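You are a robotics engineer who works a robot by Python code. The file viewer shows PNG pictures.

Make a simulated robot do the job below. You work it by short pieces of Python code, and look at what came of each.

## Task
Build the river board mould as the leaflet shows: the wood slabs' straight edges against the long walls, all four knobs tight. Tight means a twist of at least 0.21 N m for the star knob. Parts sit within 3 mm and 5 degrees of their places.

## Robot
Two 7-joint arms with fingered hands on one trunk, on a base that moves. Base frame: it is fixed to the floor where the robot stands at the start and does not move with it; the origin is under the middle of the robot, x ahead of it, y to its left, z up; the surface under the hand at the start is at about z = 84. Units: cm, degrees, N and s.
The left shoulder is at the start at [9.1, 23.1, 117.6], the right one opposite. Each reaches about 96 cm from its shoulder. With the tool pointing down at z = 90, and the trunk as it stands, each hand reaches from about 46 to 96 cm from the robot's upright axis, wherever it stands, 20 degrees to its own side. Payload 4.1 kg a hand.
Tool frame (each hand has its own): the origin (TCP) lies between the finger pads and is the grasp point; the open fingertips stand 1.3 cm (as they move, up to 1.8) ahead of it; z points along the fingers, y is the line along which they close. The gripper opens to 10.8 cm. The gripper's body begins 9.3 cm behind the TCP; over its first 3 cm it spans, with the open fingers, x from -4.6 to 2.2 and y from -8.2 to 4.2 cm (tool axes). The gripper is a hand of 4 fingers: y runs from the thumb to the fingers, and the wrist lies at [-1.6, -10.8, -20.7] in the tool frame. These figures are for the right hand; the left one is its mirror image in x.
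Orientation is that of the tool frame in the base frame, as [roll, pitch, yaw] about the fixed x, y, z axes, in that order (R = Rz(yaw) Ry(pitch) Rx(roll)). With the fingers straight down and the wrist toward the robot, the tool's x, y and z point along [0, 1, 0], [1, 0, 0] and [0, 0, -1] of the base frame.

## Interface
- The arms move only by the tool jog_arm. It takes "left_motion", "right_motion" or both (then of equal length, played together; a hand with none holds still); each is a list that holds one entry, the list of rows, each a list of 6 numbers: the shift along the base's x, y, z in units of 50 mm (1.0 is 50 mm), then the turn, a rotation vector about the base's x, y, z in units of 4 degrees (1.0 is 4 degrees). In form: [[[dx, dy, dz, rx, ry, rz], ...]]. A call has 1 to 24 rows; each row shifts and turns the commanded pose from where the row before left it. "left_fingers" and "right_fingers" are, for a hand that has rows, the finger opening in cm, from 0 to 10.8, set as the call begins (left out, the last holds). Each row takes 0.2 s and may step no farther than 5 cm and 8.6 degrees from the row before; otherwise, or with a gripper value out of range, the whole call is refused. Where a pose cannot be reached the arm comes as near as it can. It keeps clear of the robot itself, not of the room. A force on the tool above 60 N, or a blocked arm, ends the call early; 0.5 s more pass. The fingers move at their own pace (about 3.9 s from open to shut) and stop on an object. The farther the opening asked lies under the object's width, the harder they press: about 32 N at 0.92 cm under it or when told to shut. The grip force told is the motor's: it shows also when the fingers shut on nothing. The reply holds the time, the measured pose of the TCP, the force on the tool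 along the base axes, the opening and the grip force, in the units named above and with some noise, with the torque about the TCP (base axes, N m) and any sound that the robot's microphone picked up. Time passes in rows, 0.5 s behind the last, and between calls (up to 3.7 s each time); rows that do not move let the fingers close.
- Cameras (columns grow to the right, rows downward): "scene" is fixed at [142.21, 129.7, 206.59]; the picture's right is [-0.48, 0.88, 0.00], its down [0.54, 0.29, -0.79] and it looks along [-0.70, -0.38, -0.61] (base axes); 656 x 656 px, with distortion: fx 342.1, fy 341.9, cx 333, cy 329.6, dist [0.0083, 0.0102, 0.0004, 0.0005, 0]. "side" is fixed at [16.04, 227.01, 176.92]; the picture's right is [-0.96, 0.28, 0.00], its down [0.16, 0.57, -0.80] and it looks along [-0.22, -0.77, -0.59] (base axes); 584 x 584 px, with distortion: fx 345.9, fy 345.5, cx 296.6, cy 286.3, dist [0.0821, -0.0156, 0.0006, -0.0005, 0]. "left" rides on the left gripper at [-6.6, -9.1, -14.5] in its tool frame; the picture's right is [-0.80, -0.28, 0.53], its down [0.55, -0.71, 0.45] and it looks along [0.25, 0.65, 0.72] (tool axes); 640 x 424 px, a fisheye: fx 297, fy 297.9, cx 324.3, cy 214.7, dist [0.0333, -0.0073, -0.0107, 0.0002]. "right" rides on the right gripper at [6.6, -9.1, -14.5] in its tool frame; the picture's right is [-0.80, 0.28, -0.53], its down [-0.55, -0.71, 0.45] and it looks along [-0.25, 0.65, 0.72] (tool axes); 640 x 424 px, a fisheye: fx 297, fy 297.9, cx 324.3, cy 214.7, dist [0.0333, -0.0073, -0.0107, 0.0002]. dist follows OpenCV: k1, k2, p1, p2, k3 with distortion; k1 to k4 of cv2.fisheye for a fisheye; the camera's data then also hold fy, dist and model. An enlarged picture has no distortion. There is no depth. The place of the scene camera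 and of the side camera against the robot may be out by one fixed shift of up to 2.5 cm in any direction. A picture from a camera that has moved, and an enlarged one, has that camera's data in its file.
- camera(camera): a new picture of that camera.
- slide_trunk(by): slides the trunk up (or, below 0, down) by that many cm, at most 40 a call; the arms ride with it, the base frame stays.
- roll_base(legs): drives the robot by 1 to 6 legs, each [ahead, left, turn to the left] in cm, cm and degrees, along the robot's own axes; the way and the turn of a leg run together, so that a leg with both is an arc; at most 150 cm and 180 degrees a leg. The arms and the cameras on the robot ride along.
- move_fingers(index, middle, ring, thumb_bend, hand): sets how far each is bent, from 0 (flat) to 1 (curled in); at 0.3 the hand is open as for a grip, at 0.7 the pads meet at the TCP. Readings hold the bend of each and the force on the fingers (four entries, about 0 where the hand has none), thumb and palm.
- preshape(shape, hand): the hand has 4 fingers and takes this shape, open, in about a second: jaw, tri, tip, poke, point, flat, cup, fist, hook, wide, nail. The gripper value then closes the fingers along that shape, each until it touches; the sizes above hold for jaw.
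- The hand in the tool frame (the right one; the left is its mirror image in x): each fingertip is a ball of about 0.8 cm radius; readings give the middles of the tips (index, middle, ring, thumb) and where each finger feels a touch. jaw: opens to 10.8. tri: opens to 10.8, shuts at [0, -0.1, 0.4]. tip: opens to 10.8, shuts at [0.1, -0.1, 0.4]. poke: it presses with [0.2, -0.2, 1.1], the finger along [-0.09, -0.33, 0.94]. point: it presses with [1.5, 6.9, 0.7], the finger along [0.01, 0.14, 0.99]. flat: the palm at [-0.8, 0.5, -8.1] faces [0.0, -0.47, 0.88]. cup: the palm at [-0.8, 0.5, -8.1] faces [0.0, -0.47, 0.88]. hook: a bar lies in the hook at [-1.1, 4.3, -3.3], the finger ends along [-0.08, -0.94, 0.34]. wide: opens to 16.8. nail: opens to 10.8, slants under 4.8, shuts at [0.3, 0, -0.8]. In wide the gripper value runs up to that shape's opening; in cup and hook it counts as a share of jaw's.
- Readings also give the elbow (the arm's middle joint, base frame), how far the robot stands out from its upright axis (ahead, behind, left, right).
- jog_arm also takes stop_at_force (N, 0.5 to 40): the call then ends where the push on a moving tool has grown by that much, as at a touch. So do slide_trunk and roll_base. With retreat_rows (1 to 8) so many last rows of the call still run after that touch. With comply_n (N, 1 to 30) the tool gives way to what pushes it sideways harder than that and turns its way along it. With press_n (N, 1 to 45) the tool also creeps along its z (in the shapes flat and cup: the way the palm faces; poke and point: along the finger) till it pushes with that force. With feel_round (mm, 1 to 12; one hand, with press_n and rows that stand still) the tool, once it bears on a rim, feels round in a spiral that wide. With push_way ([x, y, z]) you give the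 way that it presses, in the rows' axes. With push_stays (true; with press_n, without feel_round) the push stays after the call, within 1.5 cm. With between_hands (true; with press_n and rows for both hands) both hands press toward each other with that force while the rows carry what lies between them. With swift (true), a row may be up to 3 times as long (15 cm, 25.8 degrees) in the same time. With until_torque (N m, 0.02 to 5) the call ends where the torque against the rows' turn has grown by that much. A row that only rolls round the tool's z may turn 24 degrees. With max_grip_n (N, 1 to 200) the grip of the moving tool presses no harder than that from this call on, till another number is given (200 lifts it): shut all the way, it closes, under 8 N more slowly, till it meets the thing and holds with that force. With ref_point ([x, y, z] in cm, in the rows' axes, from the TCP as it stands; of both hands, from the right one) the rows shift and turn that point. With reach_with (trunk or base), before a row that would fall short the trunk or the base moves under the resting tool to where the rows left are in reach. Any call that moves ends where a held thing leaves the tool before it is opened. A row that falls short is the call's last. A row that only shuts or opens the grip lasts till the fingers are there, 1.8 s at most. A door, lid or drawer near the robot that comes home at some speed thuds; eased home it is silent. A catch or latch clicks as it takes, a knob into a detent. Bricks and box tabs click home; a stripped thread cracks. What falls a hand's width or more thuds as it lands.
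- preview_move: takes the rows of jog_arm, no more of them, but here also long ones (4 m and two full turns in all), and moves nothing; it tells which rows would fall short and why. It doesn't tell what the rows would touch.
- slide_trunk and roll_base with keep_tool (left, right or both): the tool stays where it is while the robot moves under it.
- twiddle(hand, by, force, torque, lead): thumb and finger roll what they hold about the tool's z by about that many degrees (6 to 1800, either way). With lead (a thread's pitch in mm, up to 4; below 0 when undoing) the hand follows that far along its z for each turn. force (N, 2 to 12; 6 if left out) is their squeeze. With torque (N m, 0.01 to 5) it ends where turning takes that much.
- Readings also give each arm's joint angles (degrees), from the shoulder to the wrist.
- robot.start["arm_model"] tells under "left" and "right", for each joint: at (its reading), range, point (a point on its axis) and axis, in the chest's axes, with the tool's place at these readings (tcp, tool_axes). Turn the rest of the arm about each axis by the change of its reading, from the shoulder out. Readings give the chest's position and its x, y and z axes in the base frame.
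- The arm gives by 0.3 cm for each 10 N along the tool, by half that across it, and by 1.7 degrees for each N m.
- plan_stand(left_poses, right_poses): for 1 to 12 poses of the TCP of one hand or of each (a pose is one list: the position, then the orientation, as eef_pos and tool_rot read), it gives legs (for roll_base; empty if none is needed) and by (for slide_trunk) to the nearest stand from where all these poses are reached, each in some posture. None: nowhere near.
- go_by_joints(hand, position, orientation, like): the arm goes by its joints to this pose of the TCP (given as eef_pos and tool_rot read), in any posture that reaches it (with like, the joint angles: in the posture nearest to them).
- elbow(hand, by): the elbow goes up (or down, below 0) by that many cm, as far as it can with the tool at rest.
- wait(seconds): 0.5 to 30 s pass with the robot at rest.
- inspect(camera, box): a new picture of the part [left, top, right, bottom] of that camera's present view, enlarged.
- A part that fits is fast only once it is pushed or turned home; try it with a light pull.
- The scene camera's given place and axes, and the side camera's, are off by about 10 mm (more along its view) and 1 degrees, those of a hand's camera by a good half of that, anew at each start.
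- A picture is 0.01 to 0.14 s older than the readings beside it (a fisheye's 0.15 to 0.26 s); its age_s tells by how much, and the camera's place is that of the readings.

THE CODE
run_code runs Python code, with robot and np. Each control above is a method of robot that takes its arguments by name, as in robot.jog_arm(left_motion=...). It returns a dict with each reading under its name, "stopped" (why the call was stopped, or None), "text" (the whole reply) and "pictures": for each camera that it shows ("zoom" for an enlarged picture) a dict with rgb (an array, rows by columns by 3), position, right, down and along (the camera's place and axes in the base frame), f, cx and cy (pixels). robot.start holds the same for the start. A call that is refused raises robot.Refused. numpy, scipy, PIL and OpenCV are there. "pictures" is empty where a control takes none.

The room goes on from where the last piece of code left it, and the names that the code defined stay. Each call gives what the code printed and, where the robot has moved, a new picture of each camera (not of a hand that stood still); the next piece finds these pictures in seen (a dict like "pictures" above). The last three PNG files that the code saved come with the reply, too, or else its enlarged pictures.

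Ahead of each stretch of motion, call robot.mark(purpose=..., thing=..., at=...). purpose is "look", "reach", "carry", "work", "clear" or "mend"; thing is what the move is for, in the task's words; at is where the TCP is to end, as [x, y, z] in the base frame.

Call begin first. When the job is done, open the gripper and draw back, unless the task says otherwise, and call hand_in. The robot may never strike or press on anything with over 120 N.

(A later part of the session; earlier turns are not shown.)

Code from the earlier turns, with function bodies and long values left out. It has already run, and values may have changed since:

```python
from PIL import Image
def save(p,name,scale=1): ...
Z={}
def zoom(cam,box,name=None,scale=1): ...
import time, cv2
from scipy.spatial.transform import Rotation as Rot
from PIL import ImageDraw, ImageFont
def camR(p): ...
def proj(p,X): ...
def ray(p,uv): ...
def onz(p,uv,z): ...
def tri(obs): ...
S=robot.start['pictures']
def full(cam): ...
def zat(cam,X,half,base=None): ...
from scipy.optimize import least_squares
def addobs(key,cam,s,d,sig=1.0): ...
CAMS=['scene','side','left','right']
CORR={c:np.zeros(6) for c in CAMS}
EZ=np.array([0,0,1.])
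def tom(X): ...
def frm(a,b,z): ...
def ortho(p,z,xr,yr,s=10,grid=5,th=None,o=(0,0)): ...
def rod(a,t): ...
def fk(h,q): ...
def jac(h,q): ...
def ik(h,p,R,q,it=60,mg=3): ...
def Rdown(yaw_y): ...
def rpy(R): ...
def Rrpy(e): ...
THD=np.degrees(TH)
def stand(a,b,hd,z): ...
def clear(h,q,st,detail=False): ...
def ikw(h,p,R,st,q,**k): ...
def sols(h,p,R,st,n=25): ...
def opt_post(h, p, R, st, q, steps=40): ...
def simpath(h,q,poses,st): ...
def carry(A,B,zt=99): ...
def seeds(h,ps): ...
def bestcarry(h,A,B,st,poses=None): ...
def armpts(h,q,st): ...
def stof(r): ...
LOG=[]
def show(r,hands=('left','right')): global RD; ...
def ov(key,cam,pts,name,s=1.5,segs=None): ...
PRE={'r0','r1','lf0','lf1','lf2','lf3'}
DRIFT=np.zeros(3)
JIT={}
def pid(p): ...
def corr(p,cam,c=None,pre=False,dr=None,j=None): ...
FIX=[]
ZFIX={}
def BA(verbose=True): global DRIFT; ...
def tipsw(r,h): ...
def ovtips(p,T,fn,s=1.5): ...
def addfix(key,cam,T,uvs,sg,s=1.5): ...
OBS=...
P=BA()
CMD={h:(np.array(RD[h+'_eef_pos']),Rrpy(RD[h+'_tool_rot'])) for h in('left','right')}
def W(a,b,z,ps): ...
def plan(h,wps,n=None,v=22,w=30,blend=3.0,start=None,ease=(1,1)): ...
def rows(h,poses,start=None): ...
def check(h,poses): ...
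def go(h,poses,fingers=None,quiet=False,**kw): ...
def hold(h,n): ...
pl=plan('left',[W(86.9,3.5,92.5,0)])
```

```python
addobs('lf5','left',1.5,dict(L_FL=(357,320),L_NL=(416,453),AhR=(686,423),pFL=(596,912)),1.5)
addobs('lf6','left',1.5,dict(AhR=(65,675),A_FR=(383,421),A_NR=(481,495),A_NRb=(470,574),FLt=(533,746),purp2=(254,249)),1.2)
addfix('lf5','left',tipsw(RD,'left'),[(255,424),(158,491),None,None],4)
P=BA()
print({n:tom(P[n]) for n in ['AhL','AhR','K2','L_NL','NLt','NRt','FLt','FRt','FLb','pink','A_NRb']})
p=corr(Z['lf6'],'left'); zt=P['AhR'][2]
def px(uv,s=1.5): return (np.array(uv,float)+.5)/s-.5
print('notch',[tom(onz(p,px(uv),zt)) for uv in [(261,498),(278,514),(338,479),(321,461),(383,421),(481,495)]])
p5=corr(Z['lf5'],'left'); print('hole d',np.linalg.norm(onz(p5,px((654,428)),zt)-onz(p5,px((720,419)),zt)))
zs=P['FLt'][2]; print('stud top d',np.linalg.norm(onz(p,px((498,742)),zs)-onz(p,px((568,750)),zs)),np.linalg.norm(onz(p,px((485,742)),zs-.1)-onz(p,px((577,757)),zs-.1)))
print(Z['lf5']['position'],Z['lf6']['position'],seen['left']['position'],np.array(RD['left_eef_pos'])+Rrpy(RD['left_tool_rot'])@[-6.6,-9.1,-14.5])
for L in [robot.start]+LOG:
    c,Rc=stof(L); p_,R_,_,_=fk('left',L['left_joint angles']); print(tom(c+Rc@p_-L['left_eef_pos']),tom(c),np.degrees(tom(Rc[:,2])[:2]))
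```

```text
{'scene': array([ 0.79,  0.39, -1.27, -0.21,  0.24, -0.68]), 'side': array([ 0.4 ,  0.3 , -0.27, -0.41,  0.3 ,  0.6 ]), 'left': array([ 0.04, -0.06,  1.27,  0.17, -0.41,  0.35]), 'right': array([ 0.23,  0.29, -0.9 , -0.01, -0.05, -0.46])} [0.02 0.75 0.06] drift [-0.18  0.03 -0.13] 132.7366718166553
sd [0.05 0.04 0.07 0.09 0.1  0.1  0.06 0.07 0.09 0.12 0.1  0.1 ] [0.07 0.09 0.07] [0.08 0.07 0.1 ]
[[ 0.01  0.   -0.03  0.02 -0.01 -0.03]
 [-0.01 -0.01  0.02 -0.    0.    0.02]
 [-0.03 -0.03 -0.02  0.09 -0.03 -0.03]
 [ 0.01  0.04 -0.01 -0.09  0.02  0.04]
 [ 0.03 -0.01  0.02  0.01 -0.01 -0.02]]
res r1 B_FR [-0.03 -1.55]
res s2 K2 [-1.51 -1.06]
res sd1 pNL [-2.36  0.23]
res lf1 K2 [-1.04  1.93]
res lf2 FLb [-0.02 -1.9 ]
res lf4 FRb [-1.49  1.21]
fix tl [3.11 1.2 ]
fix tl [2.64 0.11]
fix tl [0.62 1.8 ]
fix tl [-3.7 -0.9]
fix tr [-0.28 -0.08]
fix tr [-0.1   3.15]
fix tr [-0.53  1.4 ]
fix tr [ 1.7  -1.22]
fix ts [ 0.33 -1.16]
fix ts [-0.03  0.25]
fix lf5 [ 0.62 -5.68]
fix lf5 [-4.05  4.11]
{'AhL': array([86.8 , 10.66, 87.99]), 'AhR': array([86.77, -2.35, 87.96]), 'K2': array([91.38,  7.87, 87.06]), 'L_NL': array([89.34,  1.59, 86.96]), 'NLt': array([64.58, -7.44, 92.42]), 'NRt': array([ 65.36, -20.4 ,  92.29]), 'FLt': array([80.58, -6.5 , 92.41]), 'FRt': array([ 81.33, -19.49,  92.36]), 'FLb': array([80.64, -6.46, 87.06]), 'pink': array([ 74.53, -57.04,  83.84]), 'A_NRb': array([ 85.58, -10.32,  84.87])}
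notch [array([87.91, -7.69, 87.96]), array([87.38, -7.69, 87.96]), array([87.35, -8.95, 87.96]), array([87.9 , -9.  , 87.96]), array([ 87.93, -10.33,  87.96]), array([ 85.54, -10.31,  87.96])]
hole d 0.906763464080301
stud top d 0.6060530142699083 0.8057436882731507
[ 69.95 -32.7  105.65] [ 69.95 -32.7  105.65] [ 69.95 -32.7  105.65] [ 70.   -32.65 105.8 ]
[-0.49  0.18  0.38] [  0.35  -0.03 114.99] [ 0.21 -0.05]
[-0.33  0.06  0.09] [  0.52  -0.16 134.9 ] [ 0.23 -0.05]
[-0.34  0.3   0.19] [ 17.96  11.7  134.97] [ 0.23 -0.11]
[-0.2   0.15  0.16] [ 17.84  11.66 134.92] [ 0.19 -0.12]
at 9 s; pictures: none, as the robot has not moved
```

```python
def sync(h): CMD[h]=(np.array(RD[h+'_eef_pos']),Rrpy(RD[h+'_tool_rot']))
sync('left')
r=go('left',plan('left',[W(86.8,3.45,89.3,0.1),W(86.8,3.45,87.42,0.1)],n=8,blend=1),stop_at_force=6)
if not r['stopped']:
    r=go('left',hold('left',1),fingers=0,max_grip_n=25)
Z['lf7']=zoom('left',[290,90,530,330],'a.png',1.5)
Z['s4']=zat('scene',frm(87,3,89),25); ovtips(corr(Z['s4'],'scene'),tipsw(RD,'left'),'c.png')
```

```text
t 11.7 stopped None
  * left joints allow a turn about the tool's z of : [30.0, -40.0]
  left mat [86.96  3.59 87.13] psi -0.10 zdir [0.  0.3] F [0.27 0.65 0.  ] T [ 0.04 -0.01  0.04] open 3.35 grip 0.0 [0.1, 0.1, 0.0, 0.1, 0.0, 0.0]
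    tips [[-0.92, 2.46, 0.36], [1.08, 2.32, 0.41], [2.7, 2.51, 0.03], [0.13, -2.52, 0.25]] q [75.4, 7.6, -90.4, 51.4, -133.6, 53.0, -102.1] {'right': 54.0, 'back': 16.3, 'leaf': 5.2, 'head': 18.9, 'chest': 8.1, 'table': 9.1}
    cmd [86.8   3.45 87.42]
t 13.5 stopped None
  * left_mean force : [0.02, -0.08, 0.31]
  * left_touch : [[-0.76, 0.98, 0.4], [1.05, 0.78, 0.36], [2.61, 0.79, -0.06], [0.12, -1.49, 0.29]]
  * right_mean force : [0.01, 0.07, 0.11]
  * left joints allow a turn about the tool's z of : [30.0, -40.0]
  left mat [86.96  3.63 87.19] psi -0.10 zdir [0.  0.3] F [ 0.4 -0.7  1.2] T [ 0.03  0.   -0.01] open 1.74 grip 25.7 [13.7, 5.9, 4.8, 0.0, 24.0, 0.0]
    tips [[-0.82, 1.35, 0.47], [0.95, 1.36, 0.28], [2.76, 1.41, -0.05], [0.1, -1.88, 0.31]] q [75.4, 7.7, -90.4, 51.4, -133.6, 52.9, -102.2] {'right': 54.1, 'back': 16.2, 'leaf': 5.1, 'head': 18.9, 'chest': 8.1, 'table': 9.1}
    cmd [86.8   3.45 87.42]
at 14 s; pictures: scene, left, side, a.png, c.png
```

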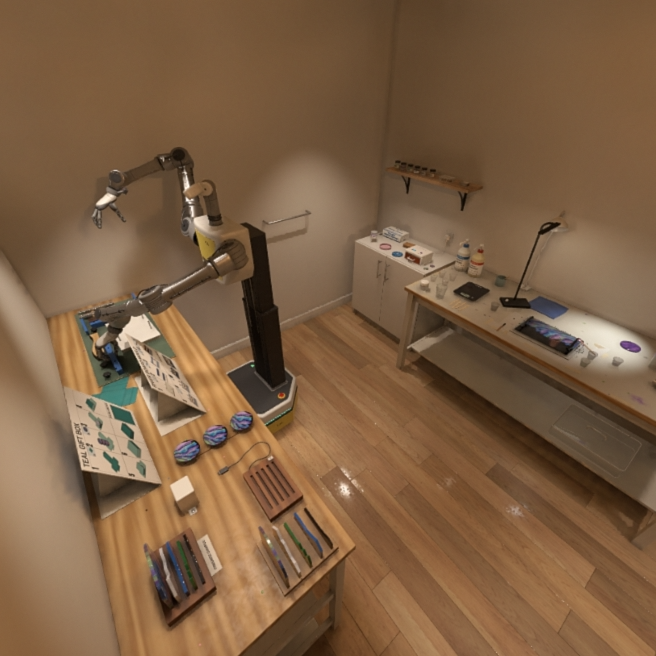

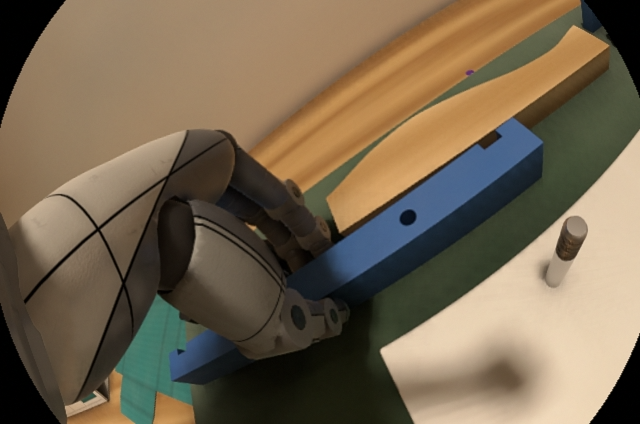

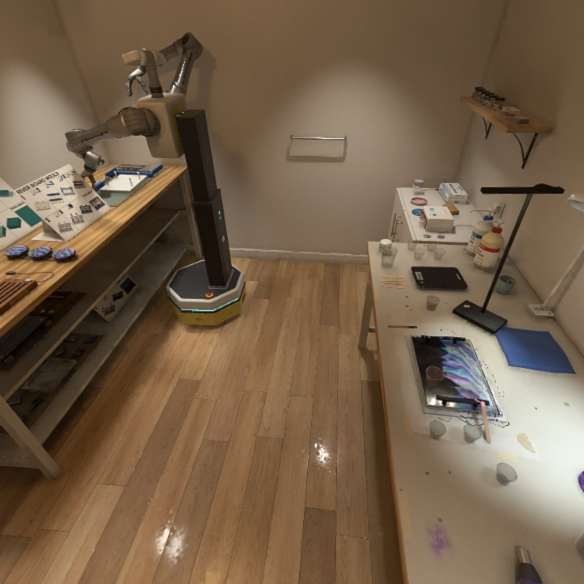

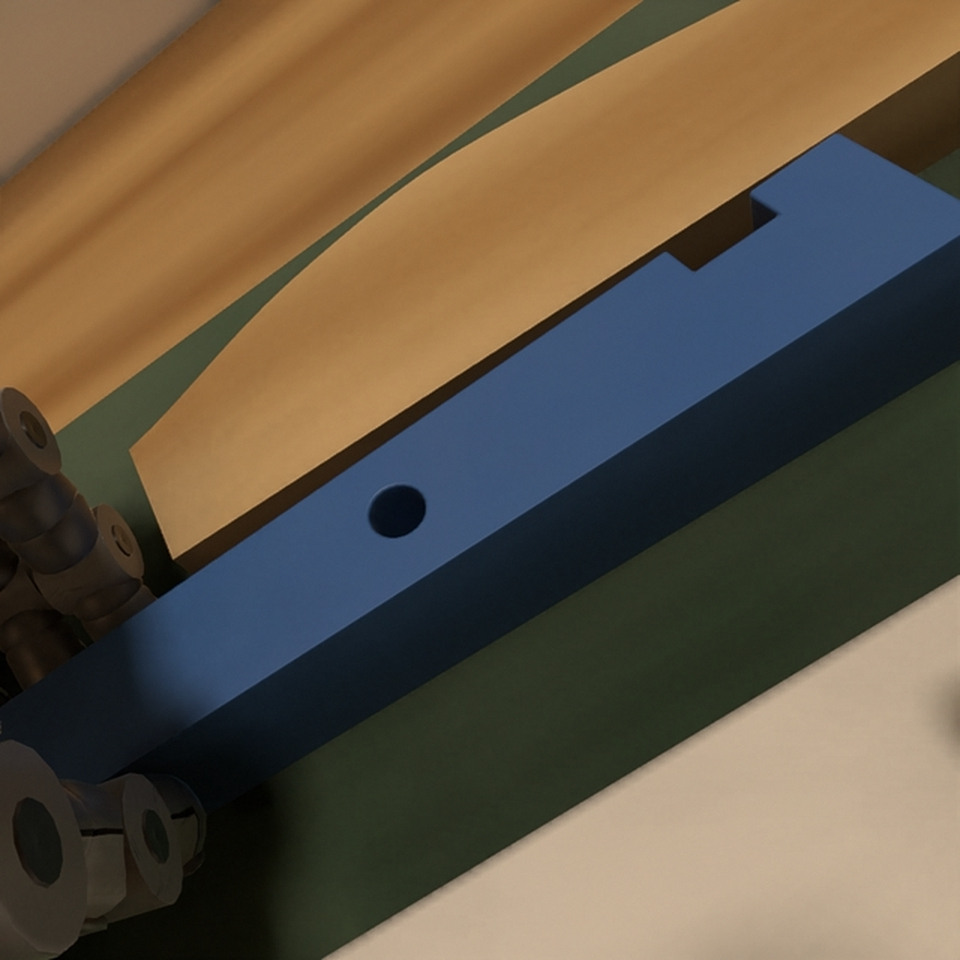

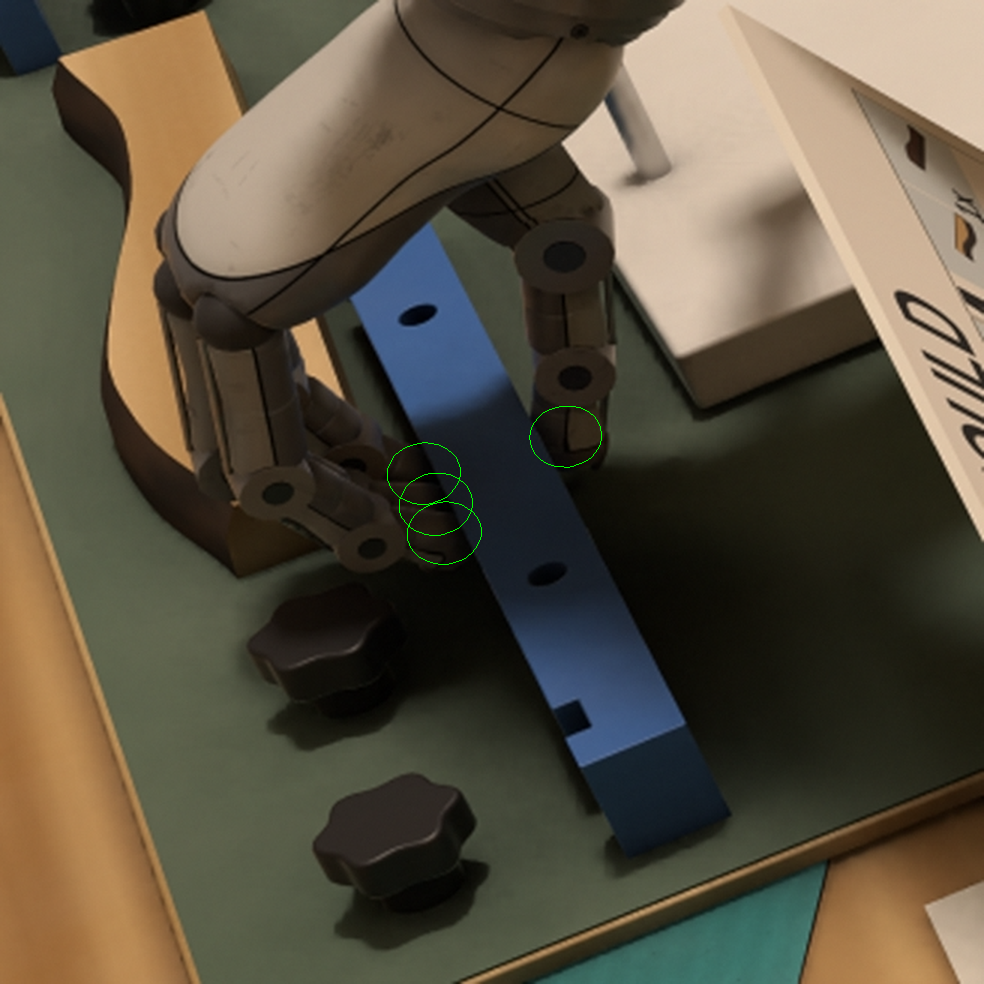

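```python
class Mod:
    def __init__(s): s.E=[]; s.boxes=[]; s.cyl=[]
    def seg(s,a,b,n1,n2,step=0.35,w=1):
        a=np.array(a,float);b=np.array(b,float);L=np.linalg.norm(b-a); n=max(3,min(40,int(L/step)))
        for f in (np.arange(n)+1)/(n+1): s.E.append(np.concatenate([a+(b-a)*f,(b-a)/L,n1,n2,[w]]))
    def circ(s,c,r,nz=1,out=False,n=20,w=1):
        for t in np.arange(n)*2*np.pi/n:
            d=np.array([np.cos(t),np.sin(t),0]); s.E.append(np.concatenate([np.array(c)+r*d,[-d[1],d[0],0],[0,0,nz],d if out else [0,0,nz],[w]]))
    def prism(s,poly,z0,z1,bottom=True,vert=True,w=1):
        poly=np.array(poly,float); n=len(poly); N=[]
        for i in range(n):
            d=poly[(i+1)%n]-poly[i]; N.append(np.array([d[1],-d[0],0])/np.linalg.norm(d))
        for i in range(n):
            a,b=poly[i],poly[(i+1)%n]
            s.seg([*a,z1],[*b,z1],N[i],[0,0,1],w=w)
            if bottom: s.seg([*a,z0],[*b,z0],N[i],[0,0,-1],w=w*bottom)
            if vert: s.seg([*a,z0],[*a,z1],N[i],N[i-1],w=w)
    def done(s): s.E=np.array(s.E); return s
def rect(x,y): return [(x,-y),(x,y),(-x,y),(-x,-y)]
def mkwall(nd=0.55,nw=0.64):
    m=Mod(); x=1.2;xn=x-nd
    m.prism([(x,-14.5),(x,-12.5-nw),(xn,-12.5-nw),(xn,-12.5+nw),(x,-12.5+nw),(x,12.5-nw),(xn,12.5-nw),(xn,12.5+nw),(x,12.5+nw),(x,14.5),(-x,14.5),(-x,-14.5)],0,3,bottom=0.5)
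    for y in(-6.5,6.5): m.circ((0,y,3),0.45)
    m.boxes=[((-x,-14.5,0),(xn,14.5,3)),((-x,-12.5+nw,0),(x,12.5-nw,3)),((-x,12.5+nw,0),(x,14.5,3)),((-x,-14.5,0),(x,-12.5-nw,3))]
    return m.done()
def mkplate(H=5.4):
    m=Mod(); m.prism(rect(9.96,14.96),-2,-0.04,bottom=False,vert=False,w=0.35)
    for x in(-8,8):
        for y in(-6.5,6.5):
            m.circ((x,y,H),0.3,n=14); m.cyl.append((x,y,0.4,0.3,H-0.2)); m.boxes.append(((x-.27,y-.27,0),(x+.27,y+.27,H-.05)))
    m.boxes.append(((-9.9,-14.9,-2),(9.9,14.9,-.1)))
    return m.done()
MOD=dict(wall=mkwall(),plate=mkplate())
def Rm(ps): return rod(EZ,np.radians(ps+THD))
OBJ=dict(plate=['plate',frm(72.96,-13.46,86.97),Rm(3.33)],A=['wall',frm(86.75,4.15,84.98),Rm(1.4)],B=['wall',frm(75.72,-31.45,84.97),Rm(-90.7)])
def handcaps(r):
    caps=[]
    for h in('left','right'):
        sx=1 if h=='right' else -1; p=np.array(r[h+'_eef_pos']); R=Rrpy(r[h+'_tool_rot']); T=np.array(r[h+'_fingertips']); L=[]
        for t in T[:3]:
            k=np.array([t[0]*1.3-0.1*sx,3.4+0.55*t[1],-3.0]); L+=[(t,k,1.05),(k,np.array([t[0]*1.4,3.5,-8.5]),1.2)]
        t=T[3]; k=np.array([-0.3*sx,-1.5+0.4*t[1],-4.5]); L+=[(t,k,1.15),(k,np.array([-0.3*sx,-1.5,-9]),1.7),(np.array([-1.3*sx,1.5,-10]),np.array([-1.6*sx,-5,-14]),3.5)]
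        caps+=[(p+R@a,p+R@b,rr) for a,b,rr in L]
        X,rr,_=armpts(h,r[h+'_joint angles'],stof(r)); caps+=[(X[0],X[3],5),(X[3],X[3]+.01,7),(X[3],X[8],4.5),(X[7],X[8],4.5),(X[7],X[9],4.3)]
    return caps
def samples(name,p,pose=None,caps=()):
    mn,t,R=OBJ[name]
    if pose is not None: t,R=pose
    m=MOD[mn]; c=R.T@(p['position']-t); E=m.E; v=c-E[:,:3]; v/=np.linalg.norm(v,axis=1)[:,None]
    d1=(v*E[:,6:9]).sum(1); d2=(v*E[:,9:12]).sum(1)
    E=E[(np.maximum(d1,d2)>0.1)]; X=E[:,:3]; T=E[:,3:6]; w=E[:,12]
    for x,y,r,z0,z1 in m.cyl:
        d=c[:2]-[x,y]; d/=np.linalg.norm(d)
        if np.hypot(*(c[:2]-[x,y]))<0.2*abs(c[2]): continue
        for sg in(1,-1):
            zz=np.arange(z0,z1,0.25); X=np.vstack([X,np.c_[np.full(len(zz),x-sg*r*d[1]),np.full(len(zz),y+sg*r*d[0]),zz]]); T=np.vstack([T,np.tile([0,0,1.],(len(zz),1))]); w=np.r_[w,np.ones(len(zz))]
    Xw=X@R.T+t; ok=((Xw-p['position'])@p['along'])>1
    uv=proj(p,Xw); H,Wd=p['rgb'].shape[:2]; ok&=(uv[:,0]>4)&(uv[:,0]<Wd-5)&(uv[:,1]>4)&(uv[:,1]<H-5)
    D=p['position']-Xw; Ln=np.linalg.norm(D,axis=1); D/=Ln[:,None]
    for n2,(mn2,t2,R2) in OBJ.items():
        if n2==name: t2,R2=t,R
        o=(Xw-t2)@R2; d=D@R2; d[np.abs(d)<1e-9]=1e-9; e=0.02 if n2==name else -0.0
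        for lo,hi in MOD[mn2].boxes:
            a=(np.array(lo)+e-o)/d; b=(np.array(hi)-e-o)/d; t0=np.minimum(a,b).max(1); t1=np.maximum(a,b).min(1)
            ok&=~((t1>t0)&(t1>(0.01 if n2==name else 0.25)))
    for a,b,rr in caps:
        for f in np.linspace(0,1,max(2,int(np.linalg.norm(b-a)/rr*2.5))):
            q=a+(b-a)*f-Xw; s=(q*D).sum(1); ok&=~((s>0)&(s<Ln-rr)&(np.linalg.norm(q-s[:,None]*D,axis=1)<rr))
    return X[ok],T[ok],w[ok]
def prep(p):
    if '_g' not in p: p['_g']=cv2.GaussianBlur(np.sqrt(np.array(p['rgb']).astype(np.float32)+4)*16,(0,0),0.8)
    return p['_g']
def match(p,g,Xw,Tw,rng_cm):
    uv=proj(p,Xw); t=proj(p,Xw+0.01*Tw)-uv; t/=np.linalg.norm(t,axis=1)[:,None]+1e-12; n=np.c_[-t[:,1],t[:,0]]
    sc=p['f']/np.median((Xw-p['position'])@p['along']); k=max(2.0,rng_cm*sc); s=np.arange(-np.ceil(k)-1,np.ceil(k)+1.01,0.5); pr=0
    for o in(-1.5,0,1.5):
        q=(uv[:,None,:]+s[None,:,None]*n[:,None,:]+o*t[:,None,:]).astype(np.float32); pr=pr+cv2.remap(g,q[...,0],q[...,1],cv2.INTER_LINEAR,borderMode=cv2.BORDER_REPLICATE)/3
    G=np.linalg.norm(pr[:,2:]-pr[:,:-2],axis=2); s=s[1:-1]
    pk=np.zeros_like(G,bool); pk[:,1:-1]=(G[:,1:-1]>=G[:,:-2])&(G[:,1:-1]>G[:,2:])
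    sco=np.where(pk,np.sqrt(G)*np.exp(-0.5*(s/k)**2),0); i=np.clip(sco.argmax(1),1,len(s)-2); r=np.arange(len(i))
    a,b,c=G[r,i-1],G[r,i],G[r,i+1]; off=s[i]+0.5*np.clip(0.5*(a-c)/(a-2*b+c-1e-9),-1,1)
    wt=np.where(sco.max(1)>0,np.clip((b-2.5)/6,0,1),0)
    return uv+off[:,None]*n,n,wt
PIC={}  # key -> (cam, readings)
def shot(key,cam,X,half,base=None):
    Z[key]=zat(cam,X,half,base); PIC[key]=(cam,RD); return key
def cp(k,**kw): return corr(Z[k],PIC[k][0],pre=k in PRE,**kw)
def fit(keys,free,use,camfree=('left','right'),rngs=(0.4,0.25,0.12,0.06,0.05),osig=(1,1,1,3,3,3),csig=(.12,.12,.12,.25,.25,.25),verbose=True):
    caps={k:handcaps(PIC[k][1]) for k in keys}; pids=sorted({pid(Z[k]) for k in keys if PIC[k][0] in camfree}); P0={n:(OBJ[n][1].copy(),OBJ[n][2].copy()) for n in free}
    x=np.concatenate([np.zeros(6*len(free))]+[JIT.get(i,np.zeros(6)) for i in pids]); nf=6*len(free)
    def pose(n,x):
        if n not in free: return OBJ[n][1],OBJ[n][2]
        d=x[6*free.index(n):][:6]; t,R=P0[n]; return t+R@d[:3],R@Rot.from_rotvec(np.radians(d[3:])).as_matrix()
    def cam(k,x):
        i=pid(Z[k]); return cp(k,j=x[nf+6*pids.index(i):][:6]) if i in pids else cp(k)
    sg=np.concatenate([np.array(osig[n] if isinstance(osig,dict) else osig,float) for n in free]+[np.array(csig)]*len(pids))
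    for rg in rngs:
        M=[]
        for k in keys:
            g=prep(Z[k]); p=cam(k,x)
            for n in list(free)+list(use):
                t,R=pose(n,x); X,T,w=samples(n,p,(t,R),caps[k])
                if len(X)<3: continue
                uv,nn,wt=match(p,g,X@R.T+t,T@R.T,rg); M.append((k,n,X,uv,nn,wt*w,max(0.6,0.3*rg*p['f']/np.median((X@R.T+t-p['position'])@p['along']))))
        def raw(x):
            C={k:cam(k,x) for k in keys}; out=[]
            for k,n,X,uv,nn,w,s in M:
                t,R=pose(n,x); out.append(((proj(C[k],X@R.T+t)-uv)*nn).sum(1))
            return np.concatenate(out)
        w=np.concatenate([m[5] for m in M]); s=np.concatenate([np.full(len(m[5]),m[6]) for m in M])
        r0=raw(x); J=np.array([(raw(x+1e-3*e)-r0)/1e-3 for e in np.eye(len(x))]).T; dx=np.zeros(len(x))
        for it in range(15):
            r=r0+J@dx; ww=w**2/(1+(r/s)**2)/1.5**2; Hh=J.T@(J*ww[:,None])+np.diag(1/sg**2)
            dx=-np.linalg.solve(Hh,J.T@(ww*r0)+x/sg**2)
        x=x+dx
        for n in free: OBJ[n][1],OBJ[n][2]=pose(n,x)
    for i,q in enumerate(pids): JIT[q]=x[nf+6*i:][:6]
    if verbose:
        sd=np.sqrt(np.diag(np.linalg.inv(Hh))); r=raw(x); i=0; txt=''
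        for m in M:
            rr=r[i:i+len(m[5])][m[5]>0.1]; i+=len(m[5]); txt+='%s/%s %d %.2f; '%(m[0],m[1],len(rr),np.median(np.abs(rr)) if len(rr) else 0)
        print(txt)
        for j,n in enumerate(free): pp(n,'sd %s'%sd[6*j:6*j+6])
        for q in pids: print('cam',JIT[q])
def pp(n,extra=''):
    _,t,R=OBJ[n]; _,t0,R0=OBJ['plate']
    print(n,'mat',tom(t),rpy(Rm(0).T@R),'| on plate',R0.T@(t-t0),rpy(R0.T@R),extra)
def draw(keys,fn,names=None,size=640):
    ims=[]
    for k in keys:
        p=cp(k); im=Image.fromarray(np.array(p['rgb'])); s=size/im.width; im=im.resize((size,int(im.height*s)),Image.LANCZOS); im=im.point(lambda v:255*(v/255)**0.75); d=ImageDraw.Draw(im); caps=handcaps(PIC[k][1])
        for n in (OBJ if names is None else names):
            X,T,w=samples(n,p,None,caps)
            if len(X):
                for u,v in (proj(p,X@OBJ[n][2].T+OBJ[n][1])+.5)*s-.5: d.rectangle([round(u-.5),round(v-.5),round(u+.5),round(v+.5)],fill=(255,0,0) if n=='plate' else (0,255,0))
        ims.append(im)
    nc=min(len(ims),2 if len(ims)<5 else 3); nr=(len(ims)+nc-1)//nc; o=Image.new('RGB',(nc*size,nr*size))
    for i,im in enumerate(ims): o.paste(im,((i%nc)*size,(i//nc)*size))
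    o.save(fn)
for k in('s1','s2','s3'): PIC[k]=('scene',robot.start if k!='s3' else LOG[2])
PIC['sd1']=('side',robot.start)
for k in('r0','r1'): PIC[k]=('right',robot.start)
for k in('lf1','lf2','lf3'): PIC[k]=('left',robot.start)
PIC.update(r2=('right',LOG[1]),r3=('right',LOG[1]),lf4=('left',LOG[1]),lf5=('left',LOG[2]),lf6=('left',LOG[2]),lf7=('left',RD),s4=('scene',RD))
OBJ['A']=['wall',frm(86.78,4.15,84.98),Rm(-0.13)]
K0=['s1','s2','s3','sd1','r0','r1','lf1','lf2','lf3','r2','r3','lf4','lf5','lf6']
t0=time.time(); fit(K0,['plate','A','B'],[],camfree=CAMS,rngs=(0.12,0.06,0.05)); print(time.time()-t0)
draw(['s1','sd1','r2','lf6'],'a.png',size=700)
```

```text
s1/plate 170 0.55; s1/A 66 0.29; s1/B 117 0.18; s2/plate 84 0.41; s2/A 183 0.32; s3/plate 60 0.55; s3/A 161 0.50; sd1/plate 366 0.48; sd1/A 90 0.24; sd1/B 186 0.21; r0/plate 373 0.54; r0/A 180 0.18; r0/B 167 0.14; r1/plate 120 0.74; r1/B 207 0.14; lf1/plate 23 1.50; lf1/A 153 0.25; lf2/plate 95 0.77; lf2/A 106 0.25; lf3/plate 97 0.60; r2/plate 370 0.40; r2/A 193 0.19; r2/B 131 0.23; r3/plate 151 0.40; r3/B 206 0.24; lf4/plate 215 0.19; lf4/A 215 0.17; lf4/B 28 0.36; lf5/plate 8 0.97; lf5/A 71 0.13; lf6/plate 76 0.37; lf6/A 88 0.26; 
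plate mat [ 72.96 -13.4   87.08] [ 0.25 -0.07  3.35] | on plate [0. 0. 0.] [0. 0. 0.] sd [0.08 0.07 0.06 0.09 0.1  0.05]
A mat [86.75  4.18 85.01] [ 0.07  0.12 -0.15] | on plate [14.8  16.73 -2.17] [-0.19  0.18 -3.49] sd [0.08 0.08 0.07 0.06 0.23 0.06]
B mat [ 75.74 -31.44  84.93] [  0.01  -0.44 -90.42] | on plate [  1.72 -18.18  -2.08] [ -0.05  -0.69 -93.77] sd [0.08 0.08 0.07 0.09 0.31 0.07]
cam [ 0.02 -0.01  0.04  0.04  0.01 -0.05]
cam [-0.05 -0.03 -0.01  0.06  0.02 -0.07]
cam [-0.07 -0.    0.06  0.05 -0.01  0.01]
cam [-0.04 -0.03 -0.04  0.11 -0.04 -0.  ]
cam [-0.03  0.03 -0.   -0.12  0.06  0.08]
cam [-0.01 -0.04 -0.05 -0.07 -0.02  0.07]
cam [-0.07  0.01  0.06 -0.    0.02  0.03]
1.3929569721221924
at 14 s; pictures: a.png
```

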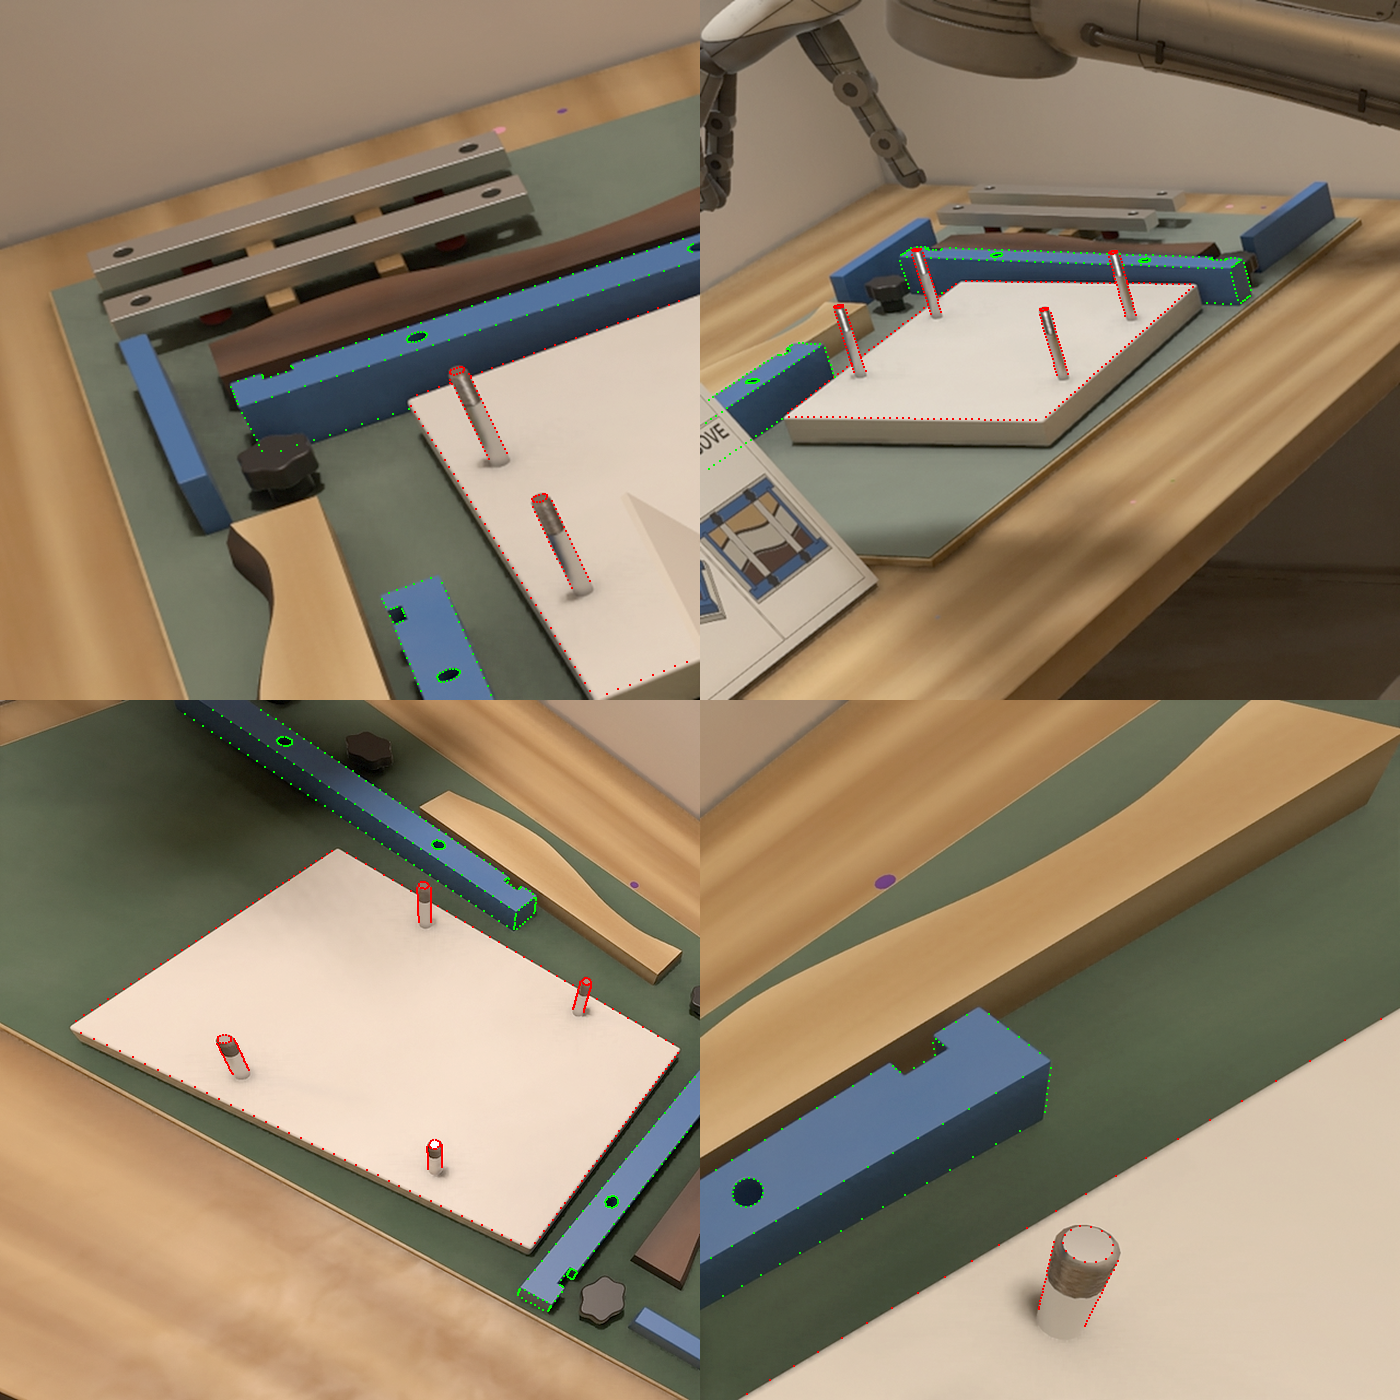

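```python
def mkplate(H=5.4,e=0.04,ez=0.04):
    m=Mod(); m.prism(rect(10-e,15-e),-2,-ez,bottom=False,vert=False,w=0.35)
    for x in(-8,8):
        for y in(-6.5,6.5):
            m.circ((x,y,H),0.3,n=14); m.cyl.append((x,y,0.4,0.3,H-0.2)); m.boxes.append(((x-.27,y-.27,0),(x+.27,y+.27,H-.05)))
    m.boxes.append(((-9.9,-14.9,-2),(9.9,14.9,-.2)))
    return m.done()
for H,e,ez in[(5.5,.04,.04),(5.5,.08,.08),(5.4,.08,.08),(5.5,.06,.12)]:
    MOD['plate']=mkplate(H,e,ez); print(H,e,ez); fit(K0,['plate','A','B'],[],camfree=CAMS,rngs=(0.08,0.05,0.05),verbose=False)
    tot=[]
    for k in K0:
        p=cp(k); X,T,w=samples('plate',p,None,handcaps(PIC[k][1])); _,t,R=OBJ['plate']; Xw=X@R.T+t; uv,n,wt=match(p,prep(Z[k]),Xw,T@R.T,0.05); tot+=list(np.abs(((proj(p,Xw)-uv)*n).sum(1))[wt>.5])
    print(np.median(tot),np.mean(np.minimum(tot,1.5))); pp('plate')
```

```text
5.5 0.04 0.04
0.3086898624843527 0.3961066024330432
plate mat [ 72.96 -13.41  86.99] [ 0.15 -0.12  3.34] | on plate [0. 0. 0.] [0. 0. 0.] 
5.5 0.08 0.08
0.38854695855783833 0.5528768904422927
plate mat [ 72.96 -13.43  87.  ] [ 0.11 -0.16  3.35] | on plate [0. 0. 0.] [0. 0. 0.] 
5.4 0.08 0.08
0.38589143007361526 0.5822360674543974
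plate mat [ 72.96 -13.4   87.09] [ 0.19 -0.11  3.35] | on plate [0. 0. 0.] [0. 0. 0.] 
5.5 0.06 0.12
0.38687219469766554 0.4908649612083229
plate mat [ 72.95 -13.43  87.01] [ 0.11 -0.15  3.35] | on plate [0. 0. 0.] [0. 0. 0.]
at 14 s; pictures: none, as the robot has not moved
```

```python
MOD['plate']=mkplate(5.5,.035,.04); fit(K0,['plate','A','B'],[],camfree=CAMS,rngs=(0.08,0.05,0.05))
print(OBJ['plate'])
OBJ['A']=['wall',frm(86.72,4.15,84.98),Rm(1.4)]
shot('r4','right',frm(86.7,4,88),55); shot('lf8','left',frm(86.4,17,87),45)
fit(['lf7','lf8','s4','r4'],['A'],['plate'],camfree=('left',)); draw(['lf7','lf8','s4','r4'],'a.png')
def toolpose(h,r=None): r=r or RD; return np.array(r[h+'_eef_pos']),Rrpy(r[h+'_tool_rot'])
def onplate(x,y,z,ps=0):
    _,t0,R0=OBJ['plate']; return t0+R0@np.array([x,y,z],float),R0@rod(EZ,np.radians(ps))
HELD={}
def attach(h,n):
    p,R=toolpose(h); _,t,Ro=OBJ[n]; HELD[h]=(n,R.T@(t-p),R.T@Ro)
def follow(h):
    n,t,Ro=HELD[h]; p,R=toolpose(h); OBJ[n][1]=p+R@t; OBJ[n][2]=R@Ro
def toolfor(h,pose):
    n,t,Ro=HELD[h]; R=pose[1]@Ro.T; return pose[0]-R@t,R
def up(pose,dz): return pose[0]+dz*EZ,pose[1]
attach('left','A'); sync('left'); print(HELD)
T=toolfor('left',onplate(-8,0,6.3))
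pl=plan('left',[up(CMD['left'],10),up(T,1.7),T],v=16,blend=1.7); check('left',pl)
print([tom(p).round(1).tolist() for p,_ in pl])
```

```text
s1/plate 172 0.31; s1/A 66 0.32; s1/B 117 0.17; s2/plate 84 0.37; s2/A 183 0.33; s3/plate 60 0.40; s3/A 162 0.49; sd1/plate 367 0.38; sd1/A 98 0.28; sd1/B 186 0.23; r0/plate 374 0.34; r0/A 180 0.18; r0/B 167 0.15; r1/plate 120 0.48; r1/B 207 0.14; lf1/plate 23 1.09; lf1/A 151 0.24; lf2/plate 96 0.44; lf2/A 106 0.26; lf3/plate 98 0.49; r2/plate 369 0.25; r2/A 193 0.20; r2/B 131 0.23; r3/plate 152 0.23; r3/B 207 0.26; lf4/plate 215 0.22; lf4/A 214 0.17; lf4/B 28 0.41; lf5/plate 8 0.06; lf5/A 71 0.15; lf6/plate 76 0.13; lf6/A 88 0.25; 
plate mat [ 72.96 -13.41  86.99] [ 0.16 -0.11  3.34] | on plate [0. 0. 0.] [0. 0. 0.] sd [0.08 0.07 0.06 0.08 0.09 0.05]
A mat [86.75  4.17 85.  ] [ 0.07  0.12 -0.15] | on plate [14.79 16.74 -2.07] [-0.1   0.23 -3.49] sd [0.08 0.08 0.06 0.06 0.23 0.06]
B mat [ 75.74 -31.45  84.92] [  0.01  -0.46 -90.43] | on plate [  1.72 -18.18  -2.03] [ -0.09  -0.62 -93.77] sd [0.08 0.08 0.07 0.09 0.31 0.07]
cam [ 0.02 -0.01  0.04  0.03  0.01 -0.05]
cam [-0.04 -0.04 -0.01  0.04  0.02 -0.08]
cam [-0.07 -0.01  0.05  0.04  0.01 -0.01]
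cam [-0.04 -0.03 -0.03  0.11 -0.01 -0.  ]
cam [-0.02  0.04 -0.   -0.11  0.07  0.07]
cam [-0.   -0.04 -0.05 -0.07  0.01  0.07]
cam [-0.08 -0.    0.06 -0.01  0.02  0.03]
['plate', array([ 62.13, -40.53,  86.99]), array([[ 0.94,  0.33, -0.  ],
       [-0.33,  0.94, -0.  ],
       [ 0.  ,  0.  ,  1.  ]])]
lf7/A 96 0.19; lf7/plate 4 2.27; lf8/A 45 0.34; s4/A 130 0.45; s4/plate 30 0.53; r4/A 140 0.63; r4/plate 121 1.13; 
A mat [86.8   4.21 85.07] [-0.03 -0.2   1.51] | on plate [14.84 16.78 -1.99] [-0.19 -0.1  -1.83] sd [0.02 0.02 0.02 0.09 0.26 0.05]
cam [-0.05 -0.05 -0.05 -0.23 -0.19 -0.43]
{'left': ('A', array([ 0.57, -0.16,  2.12]), array([[ 0.03,  1.  ,  0.01],
       [ 1.  , -0.03, -0.  ],
       [-0.  ,  0.01, -1.  ]]))}
n 16 max step 3.18 cm 0.21 deg sim q [  86.  -11.  -88.   68. -133.   82.  -77.] clear 5.0 margin 12 err 0.01 dq 4 {'right': 35.5, 'back': 37.9, 'leaf': 19.4, 'head': 13.4, 'chest': 5.0, 'table': 17.1}
every row is in reach
left fingertips at the last pose, as now bent (base frame): [[55.6, -39.8, 95.0], [56.2, -38.1, 95.1], [56.8, -36.5, 95.4], [52.7, -37.8, 95.1]]
[[87.0, 3.6, 87.3], [87.0, 3.6, 88.6], [87.0, 3.6, 91.7], [87.0, 3.6, 94.9], [86.2, 3.0, 97.1], [83.9, 1.1, 97.2], [81.4, -1.0, 97.2], [79.0, -3.0, 97.2], [76.5, -5.0, 97.1], [74.1, -7.1, 97.1], [71.6, -9.1, 97.1], [69.2, -11.1, 97.1], [66.8, -13.1, 97.1], [65.2, -14.4, 96.3], [65.1, -14.5, 95.5], [65.1, -14.5, 95.4]]
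at 14 s; pictures: scene, side, a.png
```

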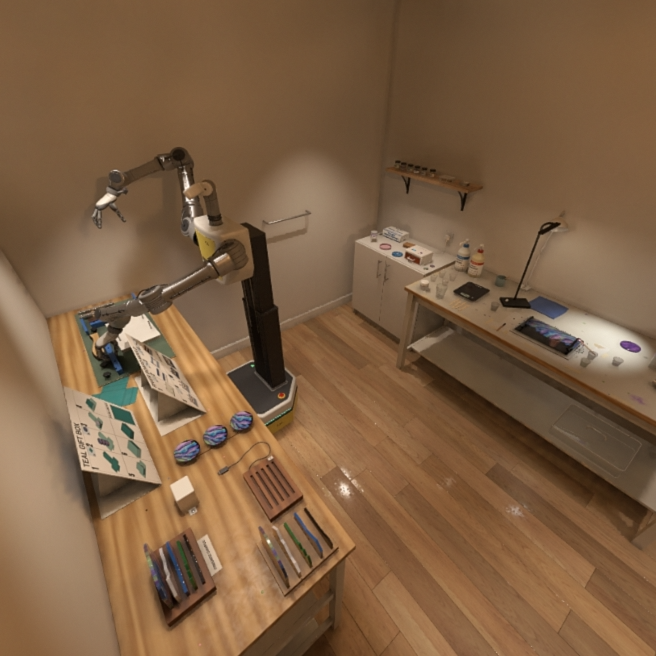

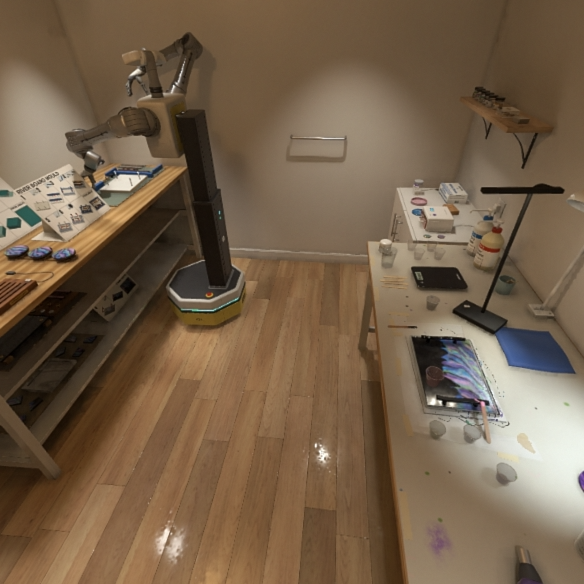

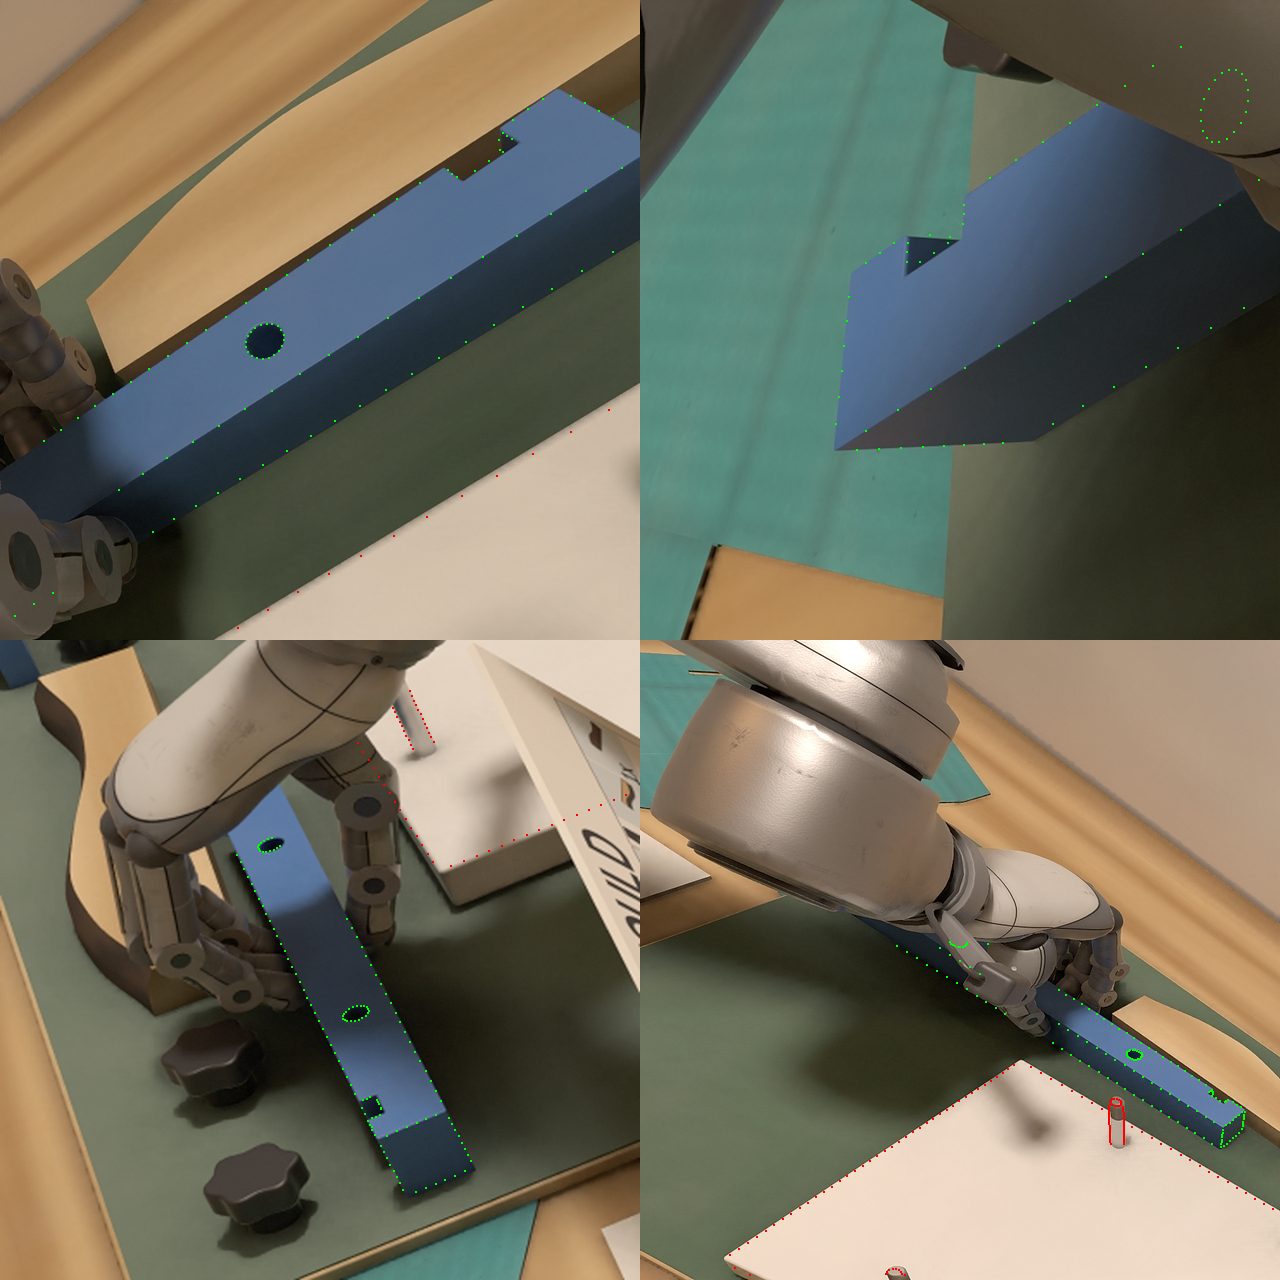

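```python
robot.mark(purpose='carry',thing='first long wall',at=toolfor('left',onplate(-8,0,0))[0].round(1).tolist())
r=go('left',plan('left',[up(CMD['left'],10),up(T,1.7),T],v=16,blend=1.7,n=19))
follow('left'); pp('A')
```

```text
t 17.8 stopped None
  * left_touch : [[-0.68, 0.97, 0.44], [1.08, 0.89, 0.43], [2.63, 0.77, 0.01], [0.14, -1.51, 0.32]]
  * left joints allow a turn about the tool's z of : [70.0, 0.0]
  left mat [ 65.07 -14.31  95.52] psi 1.70 zdir [-0.21  0.49] F [-0.25  0.33 -2.1 ] T [-0.    0.03 -0.02] open 1.68 grip 24.9 [14.2, 6.0, 3.5, 0.0, 23.8, 0.1]
    tips [[-0.72, 1.35, 0.47], [0.99, 1.38, 0.41], [2.85, 1.26, 0.02], [0.1, -1.88, 0.31]] q [86.4, -10.5, -88.1, 69.2, -133.3, 82.3, -76.0] {'right': 35.8, 'back': 38.2, 'leaf': 19.4, 'head': 13.4, 'chest': 5.1, 'table': 17.4}
    cmd [ 65.14 -14.48  95.39]
A mat [ 64.89 -13.72  93.4 ] [ 0.17 -0.01  3.31] | on plate [-8.06  0.18  6.43] [ 0.02  0.1  -0.03]
at 18 s; pictures: scene, left, side
```

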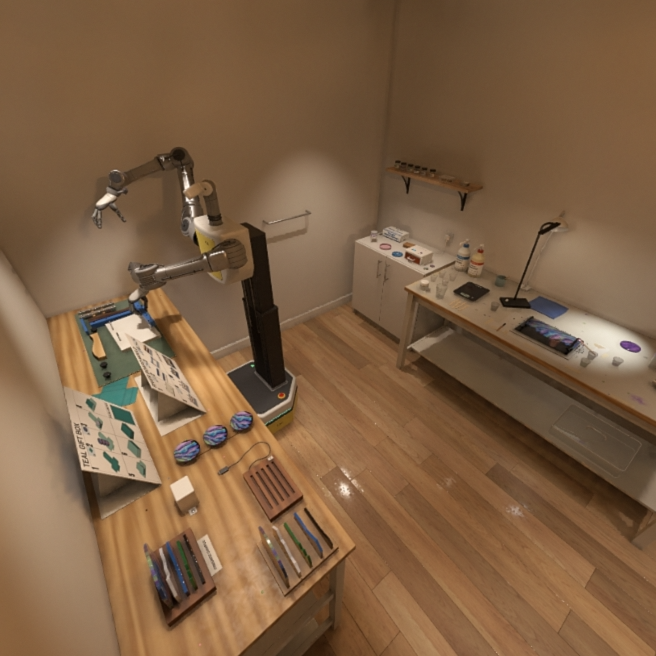

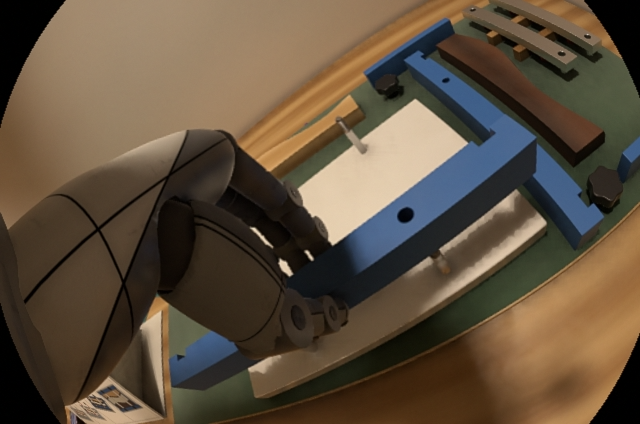

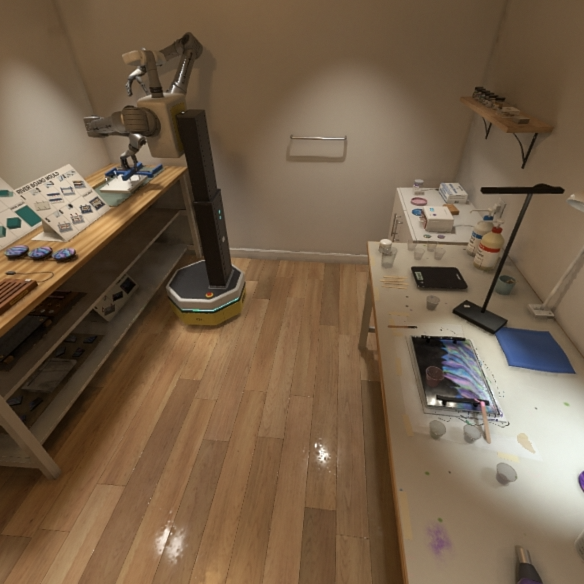

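```python
NS=[0]
def shots(spec):
    ks=[]; B={}
    for cam,X,half in spec:
        if cam not in B: B[cam]=full(cam)
        NS[0]+=1
        try: ks.append(shot('%s%d'%(cam[:2],100+NS[0]),cam,X,half,B[cam]))
        except Exception as e: print('no shot',cam,e)
    return ks
def PL(x,y,z): return onplate(x,y,z)[0]
ks=shots([('left',PL(-8,-7,5),100),('left',PL(-8,12,6),60),('left',PL(5,-6,3),90),('right',PL(-4,0,4),85),('scene',PL(-6,0,6),27),('side',PL(-5,0,5),28)])
fit(ks,['A'],['plate']); draw(ks,'a.png',size=560)
def holes(n,ys,tg):
    _,t,R=OBJ[n]; _,t0,R0=OBJ['plate']
    print('offsets',[(R0.T@(t+R@np.array(y,float)-t0)-np.array(g)).round(3).tolist() for y,g in zip(ys,tg)])
holes('A',[(0,6.5,0),(0,-6.5,0)],[(-8,6.5,5.5),(-8,-6.5,5.5)])
```

```text
le101/A 81 0.24; le101/plate 80 0.16; le102/A 62 0.73; le102/plate 6 1.17; le103/A 39 0.20; le103/plate 88 0.20; ri104/A 109 0.23; ri104/plate 226 0.60; sc105/A 172 0.47; sc105/plate 133 0.48; si106/A 180 0.60; si106/plate 295 0.75; 
A mat [ 64.8  -13.82  93.32] [0.68 0.29 4.79] | on plate [-8.15  0.09  6.35] [0.53 0.4  1.45] sd [0.01 0.01 0.01 0.05 0.21 0.04]
cam [-0.01  0.12 -0.1  -0.14  0.03  0.08]
cam [-0.11  0.07 -0.19 -0.08 -0.05  0.07]
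offsets [[-0.315, 0.087, 0.909], [0.012, 0.091, 0.789]]
at 18 s; pictures: a.png
```

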